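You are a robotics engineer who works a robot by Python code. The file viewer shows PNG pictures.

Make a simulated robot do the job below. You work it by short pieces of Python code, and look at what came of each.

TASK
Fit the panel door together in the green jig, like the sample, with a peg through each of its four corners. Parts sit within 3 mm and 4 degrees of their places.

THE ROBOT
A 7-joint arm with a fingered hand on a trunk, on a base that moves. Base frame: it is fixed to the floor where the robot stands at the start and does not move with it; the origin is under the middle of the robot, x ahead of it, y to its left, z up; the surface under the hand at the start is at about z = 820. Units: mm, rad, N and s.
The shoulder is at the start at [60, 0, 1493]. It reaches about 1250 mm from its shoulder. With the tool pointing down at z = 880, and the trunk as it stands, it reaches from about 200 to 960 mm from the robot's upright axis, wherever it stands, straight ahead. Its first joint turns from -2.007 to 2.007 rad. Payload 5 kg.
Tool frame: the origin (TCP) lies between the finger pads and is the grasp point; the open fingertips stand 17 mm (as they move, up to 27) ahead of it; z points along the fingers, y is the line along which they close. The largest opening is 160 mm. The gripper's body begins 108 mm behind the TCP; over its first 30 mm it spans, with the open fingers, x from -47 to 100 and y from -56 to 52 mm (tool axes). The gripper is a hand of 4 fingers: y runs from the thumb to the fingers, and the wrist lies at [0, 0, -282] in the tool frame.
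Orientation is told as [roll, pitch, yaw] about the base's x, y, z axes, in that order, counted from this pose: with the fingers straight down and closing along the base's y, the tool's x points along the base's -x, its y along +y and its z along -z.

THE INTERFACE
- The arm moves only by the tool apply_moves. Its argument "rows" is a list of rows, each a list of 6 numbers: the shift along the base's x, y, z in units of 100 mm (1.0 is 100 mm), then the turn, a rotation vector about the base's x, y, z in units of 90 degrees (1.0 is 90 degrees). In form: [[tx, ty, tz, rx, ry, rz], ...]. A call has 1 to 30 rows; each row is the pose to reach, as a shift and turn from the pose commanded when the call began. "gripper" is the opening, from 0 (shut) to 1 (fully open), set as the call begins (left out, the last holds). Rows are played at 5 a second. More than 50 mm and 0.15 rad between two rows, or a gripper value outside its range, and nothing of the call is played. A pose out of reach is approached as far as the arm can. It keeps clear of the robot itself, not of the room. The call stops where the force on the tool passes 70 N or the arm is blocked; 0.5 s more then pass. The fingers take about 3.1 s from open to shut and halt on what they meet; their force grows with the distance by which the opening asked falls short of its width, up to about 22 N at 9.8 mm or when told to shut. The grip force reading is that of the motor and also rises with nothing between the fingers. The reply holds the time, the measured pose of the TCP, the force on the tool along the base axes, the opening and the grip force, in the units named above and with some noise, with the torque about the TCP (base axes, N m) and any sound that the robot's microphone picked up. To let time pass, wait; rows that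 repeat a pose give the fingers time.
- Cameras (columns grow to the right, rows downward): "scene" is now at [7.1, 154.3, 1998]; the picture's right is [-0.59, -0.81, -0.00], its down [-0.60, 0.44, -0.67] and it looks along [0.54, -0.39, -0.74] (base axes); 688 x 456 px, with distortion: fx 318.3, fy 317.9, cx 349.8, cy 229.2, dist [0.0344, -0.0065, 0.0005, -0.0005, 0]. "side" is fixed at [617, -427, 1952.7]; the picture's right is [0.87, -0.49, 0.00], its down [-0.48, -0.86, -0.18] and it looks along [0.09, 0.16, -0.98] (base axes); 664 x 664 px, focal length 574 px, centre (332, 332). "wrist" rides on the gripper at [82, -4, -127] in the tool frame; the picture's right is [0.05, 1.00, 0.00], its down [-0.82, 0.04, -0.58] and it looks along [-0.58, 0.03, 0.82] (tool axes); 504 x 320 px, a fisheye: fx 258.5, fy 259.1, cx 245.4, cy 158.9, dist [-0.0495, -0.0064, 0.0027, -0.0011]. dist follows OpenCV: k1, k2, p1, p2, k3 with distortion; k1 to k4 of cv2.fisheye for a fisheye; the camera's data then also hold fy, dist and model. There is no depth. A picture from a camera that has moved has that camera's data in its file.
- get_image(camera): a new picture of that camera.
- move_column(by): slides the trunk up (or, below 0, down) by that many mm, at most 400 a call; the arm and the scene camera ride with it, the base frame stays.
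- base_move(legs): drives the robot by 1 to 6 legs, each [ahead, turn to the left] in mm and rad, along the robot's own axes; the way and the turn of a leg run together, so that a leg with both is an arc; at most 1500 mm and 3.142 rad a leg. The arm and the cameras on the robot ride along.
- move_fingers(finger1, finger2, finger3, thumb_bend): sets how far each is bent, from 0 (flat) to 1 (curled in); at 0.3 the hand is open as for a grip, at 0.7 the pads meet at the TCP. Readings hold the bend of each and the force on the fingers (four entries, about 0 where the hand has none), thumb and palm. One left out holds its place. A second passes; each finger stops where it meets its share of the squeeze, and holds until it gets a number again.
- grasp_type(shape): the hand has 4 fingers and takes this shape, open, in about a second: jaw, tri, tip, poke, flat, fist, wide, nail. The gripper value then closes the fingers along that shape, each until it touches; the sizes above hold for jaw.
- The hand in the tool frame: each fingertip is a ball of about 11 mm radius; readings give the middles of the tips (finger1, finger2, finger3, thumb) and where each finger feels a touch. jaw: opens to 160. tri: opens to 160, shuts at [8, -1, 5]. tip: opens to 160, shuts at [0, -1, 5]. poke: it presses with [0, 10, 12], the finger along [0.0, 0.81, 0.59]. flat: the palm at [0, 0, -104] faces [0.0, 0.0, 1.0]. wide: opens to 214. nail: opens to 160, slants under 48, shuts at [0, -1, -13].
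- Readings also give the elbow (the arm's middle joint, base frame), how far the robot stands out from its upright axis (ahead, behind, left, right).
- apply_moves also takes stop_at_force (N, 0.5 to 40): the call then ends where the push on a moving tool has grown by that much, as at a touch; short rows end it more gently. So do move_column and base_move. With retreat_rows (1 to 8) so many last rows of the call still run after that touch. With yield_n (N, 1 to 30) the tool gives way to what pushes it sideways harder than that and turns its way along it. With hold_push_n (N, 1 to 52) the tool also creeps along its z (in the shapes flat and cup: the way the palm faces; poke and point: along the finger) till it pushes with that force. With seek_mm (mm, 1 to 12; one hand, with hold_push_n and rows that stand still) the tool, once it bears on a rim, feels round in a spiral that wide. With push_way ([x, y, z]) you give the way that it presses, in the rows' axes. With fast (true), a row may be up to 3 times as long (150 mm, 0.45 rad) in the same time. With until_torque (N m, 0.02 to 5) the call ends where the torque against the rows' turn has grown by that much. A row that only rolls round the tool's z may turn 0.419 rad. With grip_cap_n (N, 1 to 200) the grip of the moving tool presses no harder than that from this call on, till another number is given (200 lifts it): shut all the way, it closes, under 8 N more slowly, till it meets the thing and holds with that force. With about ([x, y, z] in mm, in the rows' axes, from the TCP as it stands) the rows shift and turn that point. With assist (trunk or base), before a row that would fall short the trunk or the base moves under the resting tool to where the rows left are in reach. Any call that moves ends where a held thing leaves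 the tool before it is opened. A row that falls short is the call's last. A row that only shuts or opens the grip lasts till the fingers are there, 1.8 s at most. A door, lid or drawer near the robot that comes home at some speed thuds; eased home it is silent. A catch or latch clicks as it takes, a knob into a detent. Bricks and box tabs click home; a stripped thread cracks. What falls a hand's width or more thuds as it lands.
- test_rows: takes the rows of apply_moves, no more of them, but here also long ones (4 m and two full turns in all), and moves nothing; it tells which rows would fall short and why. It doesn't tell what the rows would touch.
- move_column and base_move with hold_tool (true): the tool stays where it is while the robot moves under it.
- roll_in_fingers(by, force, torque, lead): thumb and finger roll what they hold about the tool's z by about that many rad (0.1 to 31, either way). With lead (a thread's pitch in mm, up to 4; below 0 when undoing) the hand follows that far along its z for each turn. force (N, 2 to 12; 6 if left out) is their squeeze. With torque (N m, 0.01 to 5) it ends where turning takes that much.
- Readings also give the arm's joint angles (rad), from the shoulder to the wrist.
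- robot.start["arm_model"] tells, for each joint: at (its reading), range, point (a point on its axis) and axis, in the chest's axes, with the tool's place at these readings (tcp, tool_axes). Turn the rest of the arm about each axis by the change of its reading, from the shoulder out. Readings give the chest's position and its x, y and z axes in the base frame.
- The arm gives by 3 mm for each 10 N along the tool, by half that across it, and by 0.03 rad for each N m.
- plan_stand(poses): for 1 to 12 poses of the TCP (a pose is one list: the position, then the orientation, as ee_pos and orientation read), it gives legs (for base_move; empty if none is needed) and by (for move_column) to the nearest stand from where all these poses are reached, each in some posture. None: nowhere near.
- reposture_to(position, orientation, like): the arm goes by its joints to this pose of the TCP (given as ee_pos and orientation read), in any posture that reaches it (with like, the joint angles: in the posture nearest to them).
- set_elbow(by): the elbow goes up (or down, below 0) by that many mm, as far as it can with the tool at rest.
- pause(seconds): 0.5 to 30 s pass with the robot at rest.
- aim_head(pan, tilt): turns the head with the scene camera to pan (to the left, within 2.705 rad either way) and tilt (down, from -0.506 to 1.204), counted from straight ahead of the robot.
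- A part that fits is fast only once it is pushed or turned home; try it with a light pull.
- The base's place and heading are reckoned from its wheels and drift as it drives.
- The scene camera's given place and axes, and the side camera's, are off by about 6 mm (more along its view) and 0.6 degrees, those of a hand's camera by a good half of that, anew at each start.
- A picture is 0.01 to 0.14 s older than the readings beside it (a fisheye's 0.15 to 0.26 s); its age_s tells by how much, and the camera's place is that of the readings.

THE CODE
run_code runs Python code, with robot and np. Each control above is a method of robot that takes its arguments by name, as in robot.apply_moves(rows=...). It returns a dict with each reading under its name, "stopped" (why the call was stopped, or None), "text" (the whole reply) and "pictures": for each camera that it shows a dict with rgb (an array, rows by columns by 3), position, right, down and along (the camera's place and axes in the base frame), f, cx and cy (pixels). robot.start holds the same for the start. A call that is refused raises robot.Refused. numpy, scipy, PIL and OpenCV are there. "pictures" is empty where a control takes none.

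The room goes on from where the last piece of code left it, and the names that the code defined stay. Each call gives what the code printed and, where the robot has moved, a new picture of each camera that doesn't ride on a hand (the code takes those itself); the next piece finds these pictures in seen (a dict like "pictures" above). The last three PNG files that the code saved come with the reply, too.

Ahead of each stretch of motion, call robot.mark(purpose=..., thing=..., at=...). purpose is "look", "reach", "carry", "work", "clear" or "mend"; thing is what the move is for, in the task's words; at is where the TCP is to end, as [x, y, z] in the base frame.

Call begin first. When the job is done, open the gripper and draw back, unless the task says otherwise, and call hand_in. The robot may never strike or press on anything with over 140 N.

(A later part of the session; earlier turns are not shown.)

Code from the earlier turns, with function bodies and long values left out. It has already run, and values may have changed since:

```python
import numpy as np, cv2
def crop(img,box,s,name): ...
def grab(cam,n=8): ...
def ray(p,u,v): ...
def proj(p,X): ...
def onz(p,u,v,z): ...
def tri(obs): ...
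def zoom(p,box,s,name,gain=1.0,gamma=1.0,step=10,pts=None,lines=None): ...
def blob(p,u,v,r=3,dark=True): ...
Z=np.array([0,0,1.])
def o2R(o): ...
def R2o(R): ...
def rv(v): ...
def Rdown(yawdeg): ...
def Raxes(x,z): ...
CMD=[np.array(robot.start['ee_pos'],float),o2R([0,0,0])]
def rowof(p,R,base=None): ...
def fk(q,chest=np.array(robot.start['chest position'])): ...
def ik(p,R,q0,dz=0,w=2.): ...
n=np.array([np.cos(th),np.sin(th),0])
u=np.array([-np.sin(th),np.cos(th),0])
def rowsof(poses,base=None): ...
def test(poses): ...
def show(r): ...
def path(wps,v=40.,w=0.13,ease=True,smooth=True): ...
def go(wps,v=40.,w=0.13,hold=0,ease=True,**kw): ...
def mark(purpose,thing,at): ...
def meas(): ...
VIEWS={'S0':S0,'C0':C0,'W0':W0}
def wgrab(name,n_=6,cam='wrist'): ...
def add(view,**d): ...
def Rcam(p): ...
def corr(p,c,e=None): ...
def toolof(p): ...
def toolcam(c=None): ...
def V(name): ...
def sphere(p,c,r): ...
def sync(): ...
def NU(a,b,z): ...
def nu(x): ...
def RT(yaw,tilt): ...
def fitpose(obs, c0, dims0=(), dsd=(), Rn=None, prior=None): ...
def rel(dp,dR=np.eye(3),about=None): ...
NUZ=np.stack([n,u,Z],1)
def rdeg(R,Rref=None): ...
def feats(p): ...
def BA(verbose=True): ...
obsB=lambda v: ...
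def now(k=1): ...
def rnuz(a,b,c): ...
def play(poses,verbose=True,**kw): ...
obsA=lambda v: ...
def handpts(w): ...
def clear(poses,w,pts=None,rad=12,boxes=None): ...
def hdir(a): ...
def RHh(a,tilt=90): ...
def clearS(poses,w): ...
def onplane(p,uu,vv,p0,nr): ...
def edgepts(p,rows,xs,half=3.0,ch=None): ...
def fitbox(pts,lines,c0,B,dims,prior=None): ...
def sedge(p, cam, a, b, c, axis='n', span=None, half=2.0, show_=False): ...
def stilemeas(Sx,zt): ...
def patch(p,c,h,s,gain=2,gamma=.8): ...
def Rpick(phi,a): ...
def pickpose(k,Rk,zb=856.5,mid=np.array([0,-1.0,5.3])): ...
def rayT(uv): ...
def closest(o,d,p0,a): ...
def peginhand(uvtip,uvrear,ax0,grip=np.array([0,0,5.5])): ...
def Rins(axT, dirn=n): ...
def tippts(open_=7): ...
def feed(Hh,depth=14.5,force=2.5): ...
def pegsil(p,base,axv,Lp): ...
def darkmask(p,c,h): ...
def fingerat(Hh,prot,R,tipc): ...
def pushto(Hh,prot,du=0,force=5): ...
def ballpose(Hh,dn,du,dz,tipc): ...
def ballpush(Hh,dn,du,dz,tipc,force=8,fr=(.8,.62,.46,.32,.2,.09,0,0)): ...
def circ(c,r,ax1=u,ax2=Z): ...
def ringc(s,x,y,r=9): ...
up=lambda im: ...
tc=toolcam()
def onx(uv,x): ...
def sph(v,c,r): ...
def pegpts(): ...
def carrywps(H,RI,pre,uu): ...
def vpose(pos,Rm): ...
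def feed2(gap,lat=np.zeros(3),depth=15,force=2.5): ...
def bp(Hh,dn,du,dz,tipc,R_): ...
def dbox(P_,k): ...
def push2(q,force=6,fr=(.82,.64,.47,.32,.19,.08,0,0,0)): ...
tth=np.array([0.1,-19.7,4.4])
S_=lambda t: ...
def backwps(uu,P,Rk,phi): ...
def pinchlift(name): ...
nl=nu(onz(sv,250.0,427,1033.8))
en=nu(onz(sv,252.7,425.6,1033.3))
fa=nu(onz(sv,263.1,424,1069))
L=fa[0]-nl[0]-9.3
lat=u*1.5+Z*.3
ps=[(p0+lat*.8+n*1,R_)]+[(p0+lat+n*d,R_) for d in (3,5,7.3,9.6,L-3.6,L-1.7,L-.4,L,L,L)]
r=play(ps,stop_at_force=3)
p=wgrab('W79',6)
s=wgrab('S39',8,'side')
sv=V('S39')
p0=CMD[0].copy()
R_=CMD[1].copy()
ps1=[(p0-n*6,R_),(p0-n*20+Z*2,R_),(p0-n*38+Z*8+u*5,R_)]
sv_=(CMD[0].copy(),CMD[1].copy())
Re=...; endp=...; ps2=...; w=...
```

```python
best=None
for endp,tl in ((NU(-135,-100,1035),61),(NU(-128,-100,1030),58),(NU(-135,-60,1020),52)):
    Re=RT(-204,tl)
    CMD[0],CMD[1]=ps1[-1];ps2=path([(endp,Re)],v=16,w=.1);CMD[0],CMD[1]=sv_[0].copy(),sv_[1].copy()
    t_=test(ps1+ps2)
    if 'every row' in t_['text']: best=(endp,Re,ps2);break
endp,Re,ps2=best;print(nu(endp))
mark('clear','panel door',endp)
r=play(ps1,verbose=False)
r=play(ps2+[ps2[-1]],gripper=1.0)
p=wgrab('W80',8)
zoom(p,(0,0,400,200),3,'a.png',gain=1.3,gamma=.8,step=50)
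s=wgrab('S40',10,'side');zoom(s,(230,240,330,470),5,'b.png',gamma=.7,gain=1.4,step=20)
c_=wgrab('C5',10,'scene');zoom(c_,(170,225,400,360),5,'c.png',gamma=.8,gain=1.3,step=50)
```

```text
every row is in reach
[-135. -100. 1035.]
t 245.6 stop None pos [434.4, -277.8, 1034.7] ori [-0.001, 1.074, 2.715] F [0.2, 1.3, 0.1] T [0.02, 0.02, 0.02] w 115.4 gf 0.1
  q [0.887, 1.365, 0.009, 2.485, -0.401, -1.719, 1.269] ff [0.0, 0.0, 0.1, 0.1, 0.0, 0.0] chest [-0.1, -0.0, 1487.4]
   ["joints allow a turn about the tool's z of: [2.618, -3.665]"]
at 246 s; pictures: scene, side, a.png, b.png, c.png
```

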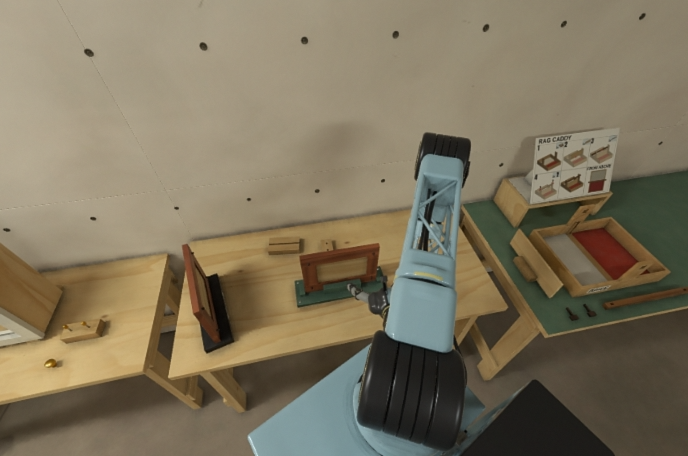

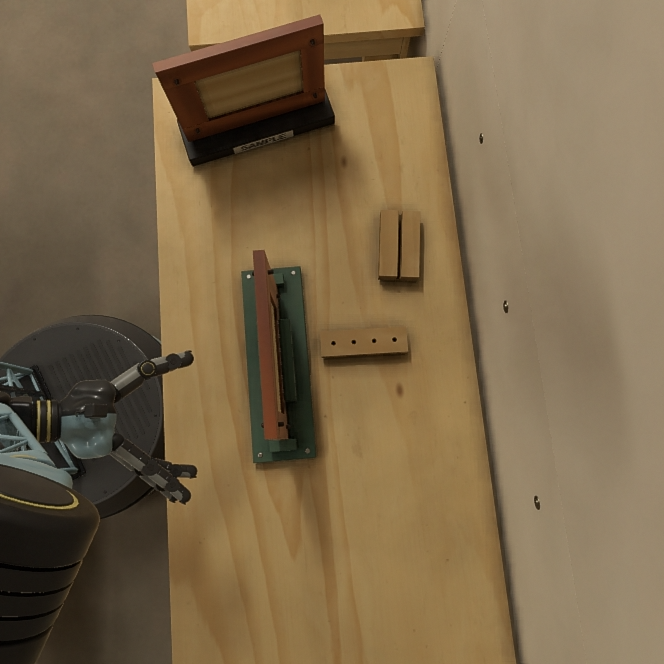

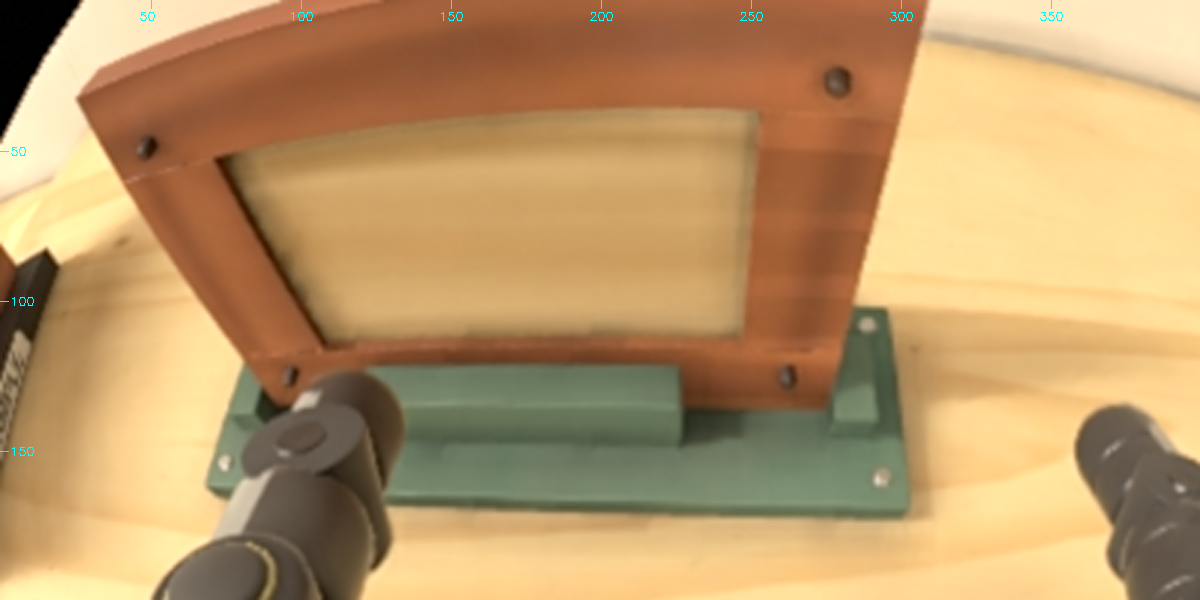

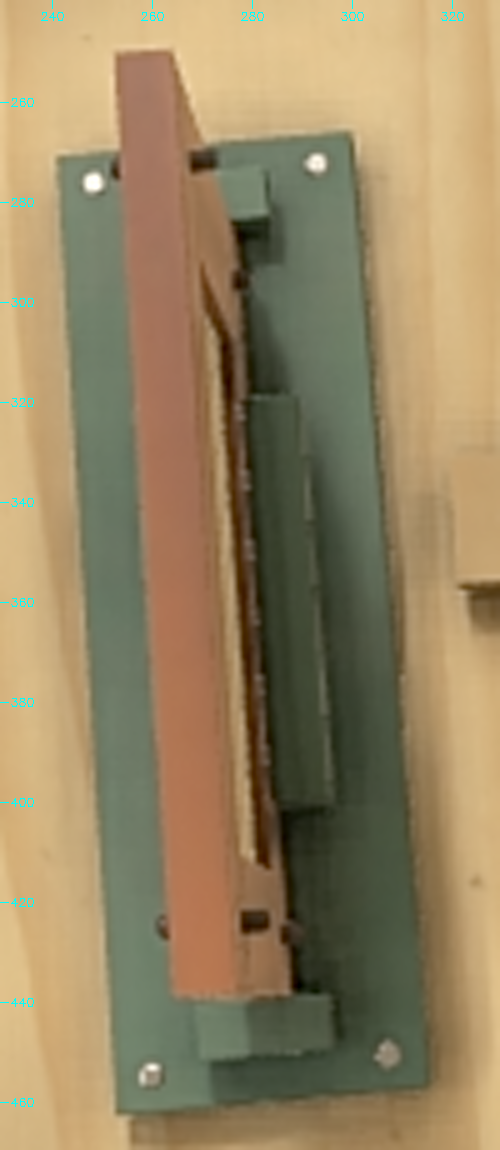

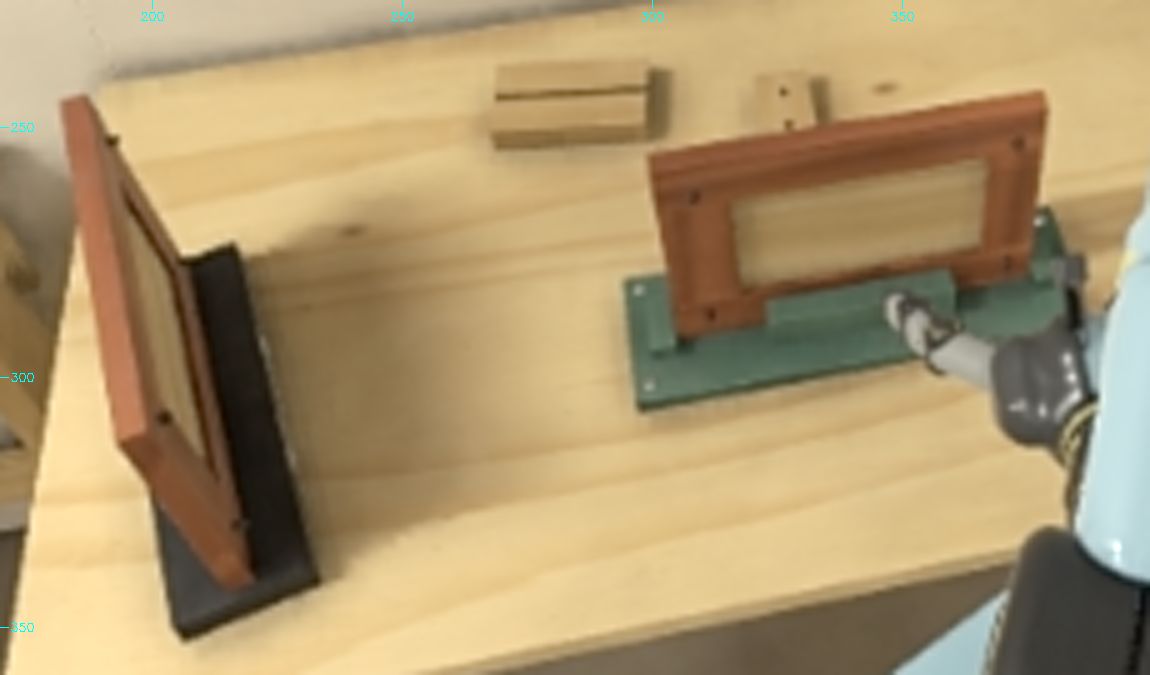

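```python
p=wgrab('W81',10);w=vpose(*CMD)
def pegmodel(v,Hc,L): return pegsil(v,Hc,-n,L)
LRh=NU(-7.3,-127.3,873.6);LLh=NU(-8,122.8,873.7)
q=proj(w,LRh)[0];x_,y_=int(q[0]),int(q[1])
zoom(p,(x_-20,y_-18,x_+20,y_+22),20,'a.png',gain=1.4,gamma=.8,step=10,lines=[pegmodel(w,LRh,8)])
p2=VIEWS['W76'];w2=V('W76');q=proj(w2,LRh)[0];x_,y_=int(q[0]),int(q[1])
zoom(p2,(x_-20,y_-18,x_+20,y_+22),20,'b.png',gain=1.4,gamma=.8,step=10,lines=[pegmodel(w2,LRh,8)])
q=proj(w,LLh)[0];x_,y_=int(q[0]),int(q[1])
zoom(p,(x_-20,y_-18,x_+20,y_+22),20,'c.png',gain=1.4,gamma=.8,step=10,lines=[pegmodel(w,LLh,8)])
```

```text
at 246 s; pictures: a.png, b.png, c.png
```

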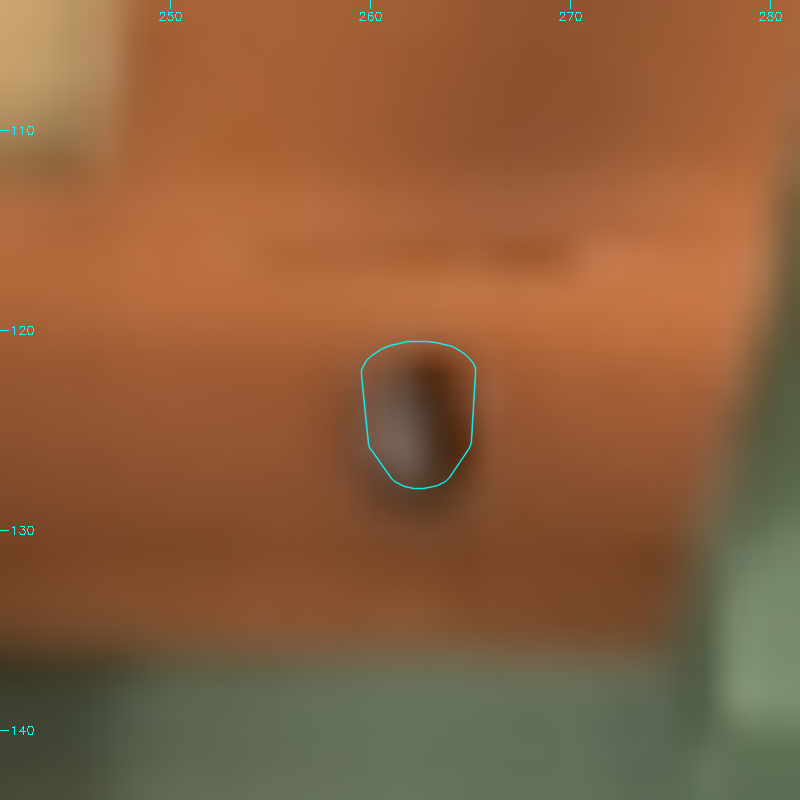

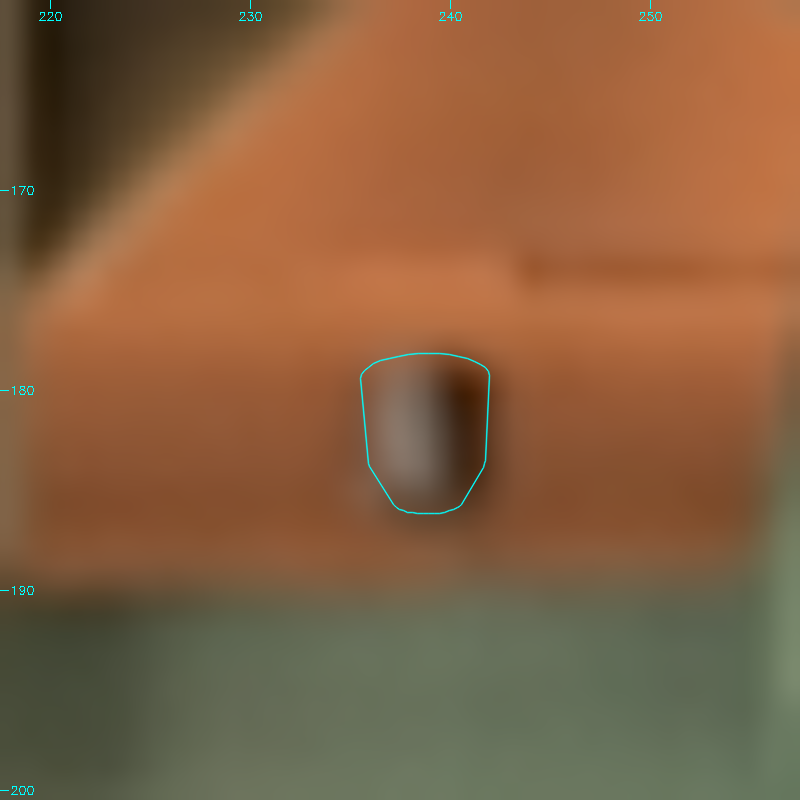

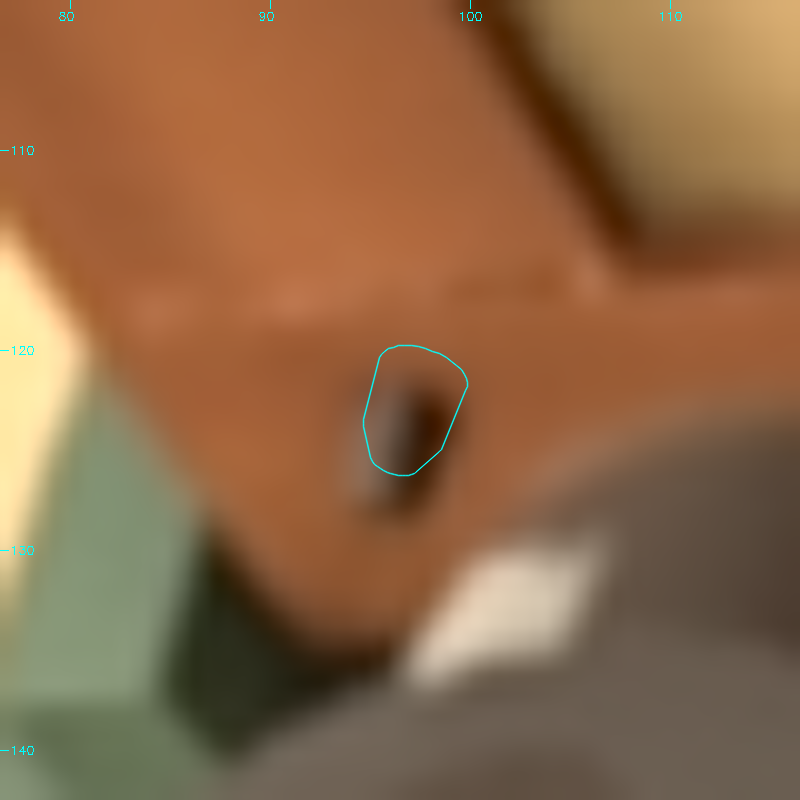

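Request:
hand_in()

```text
Handed in.
```

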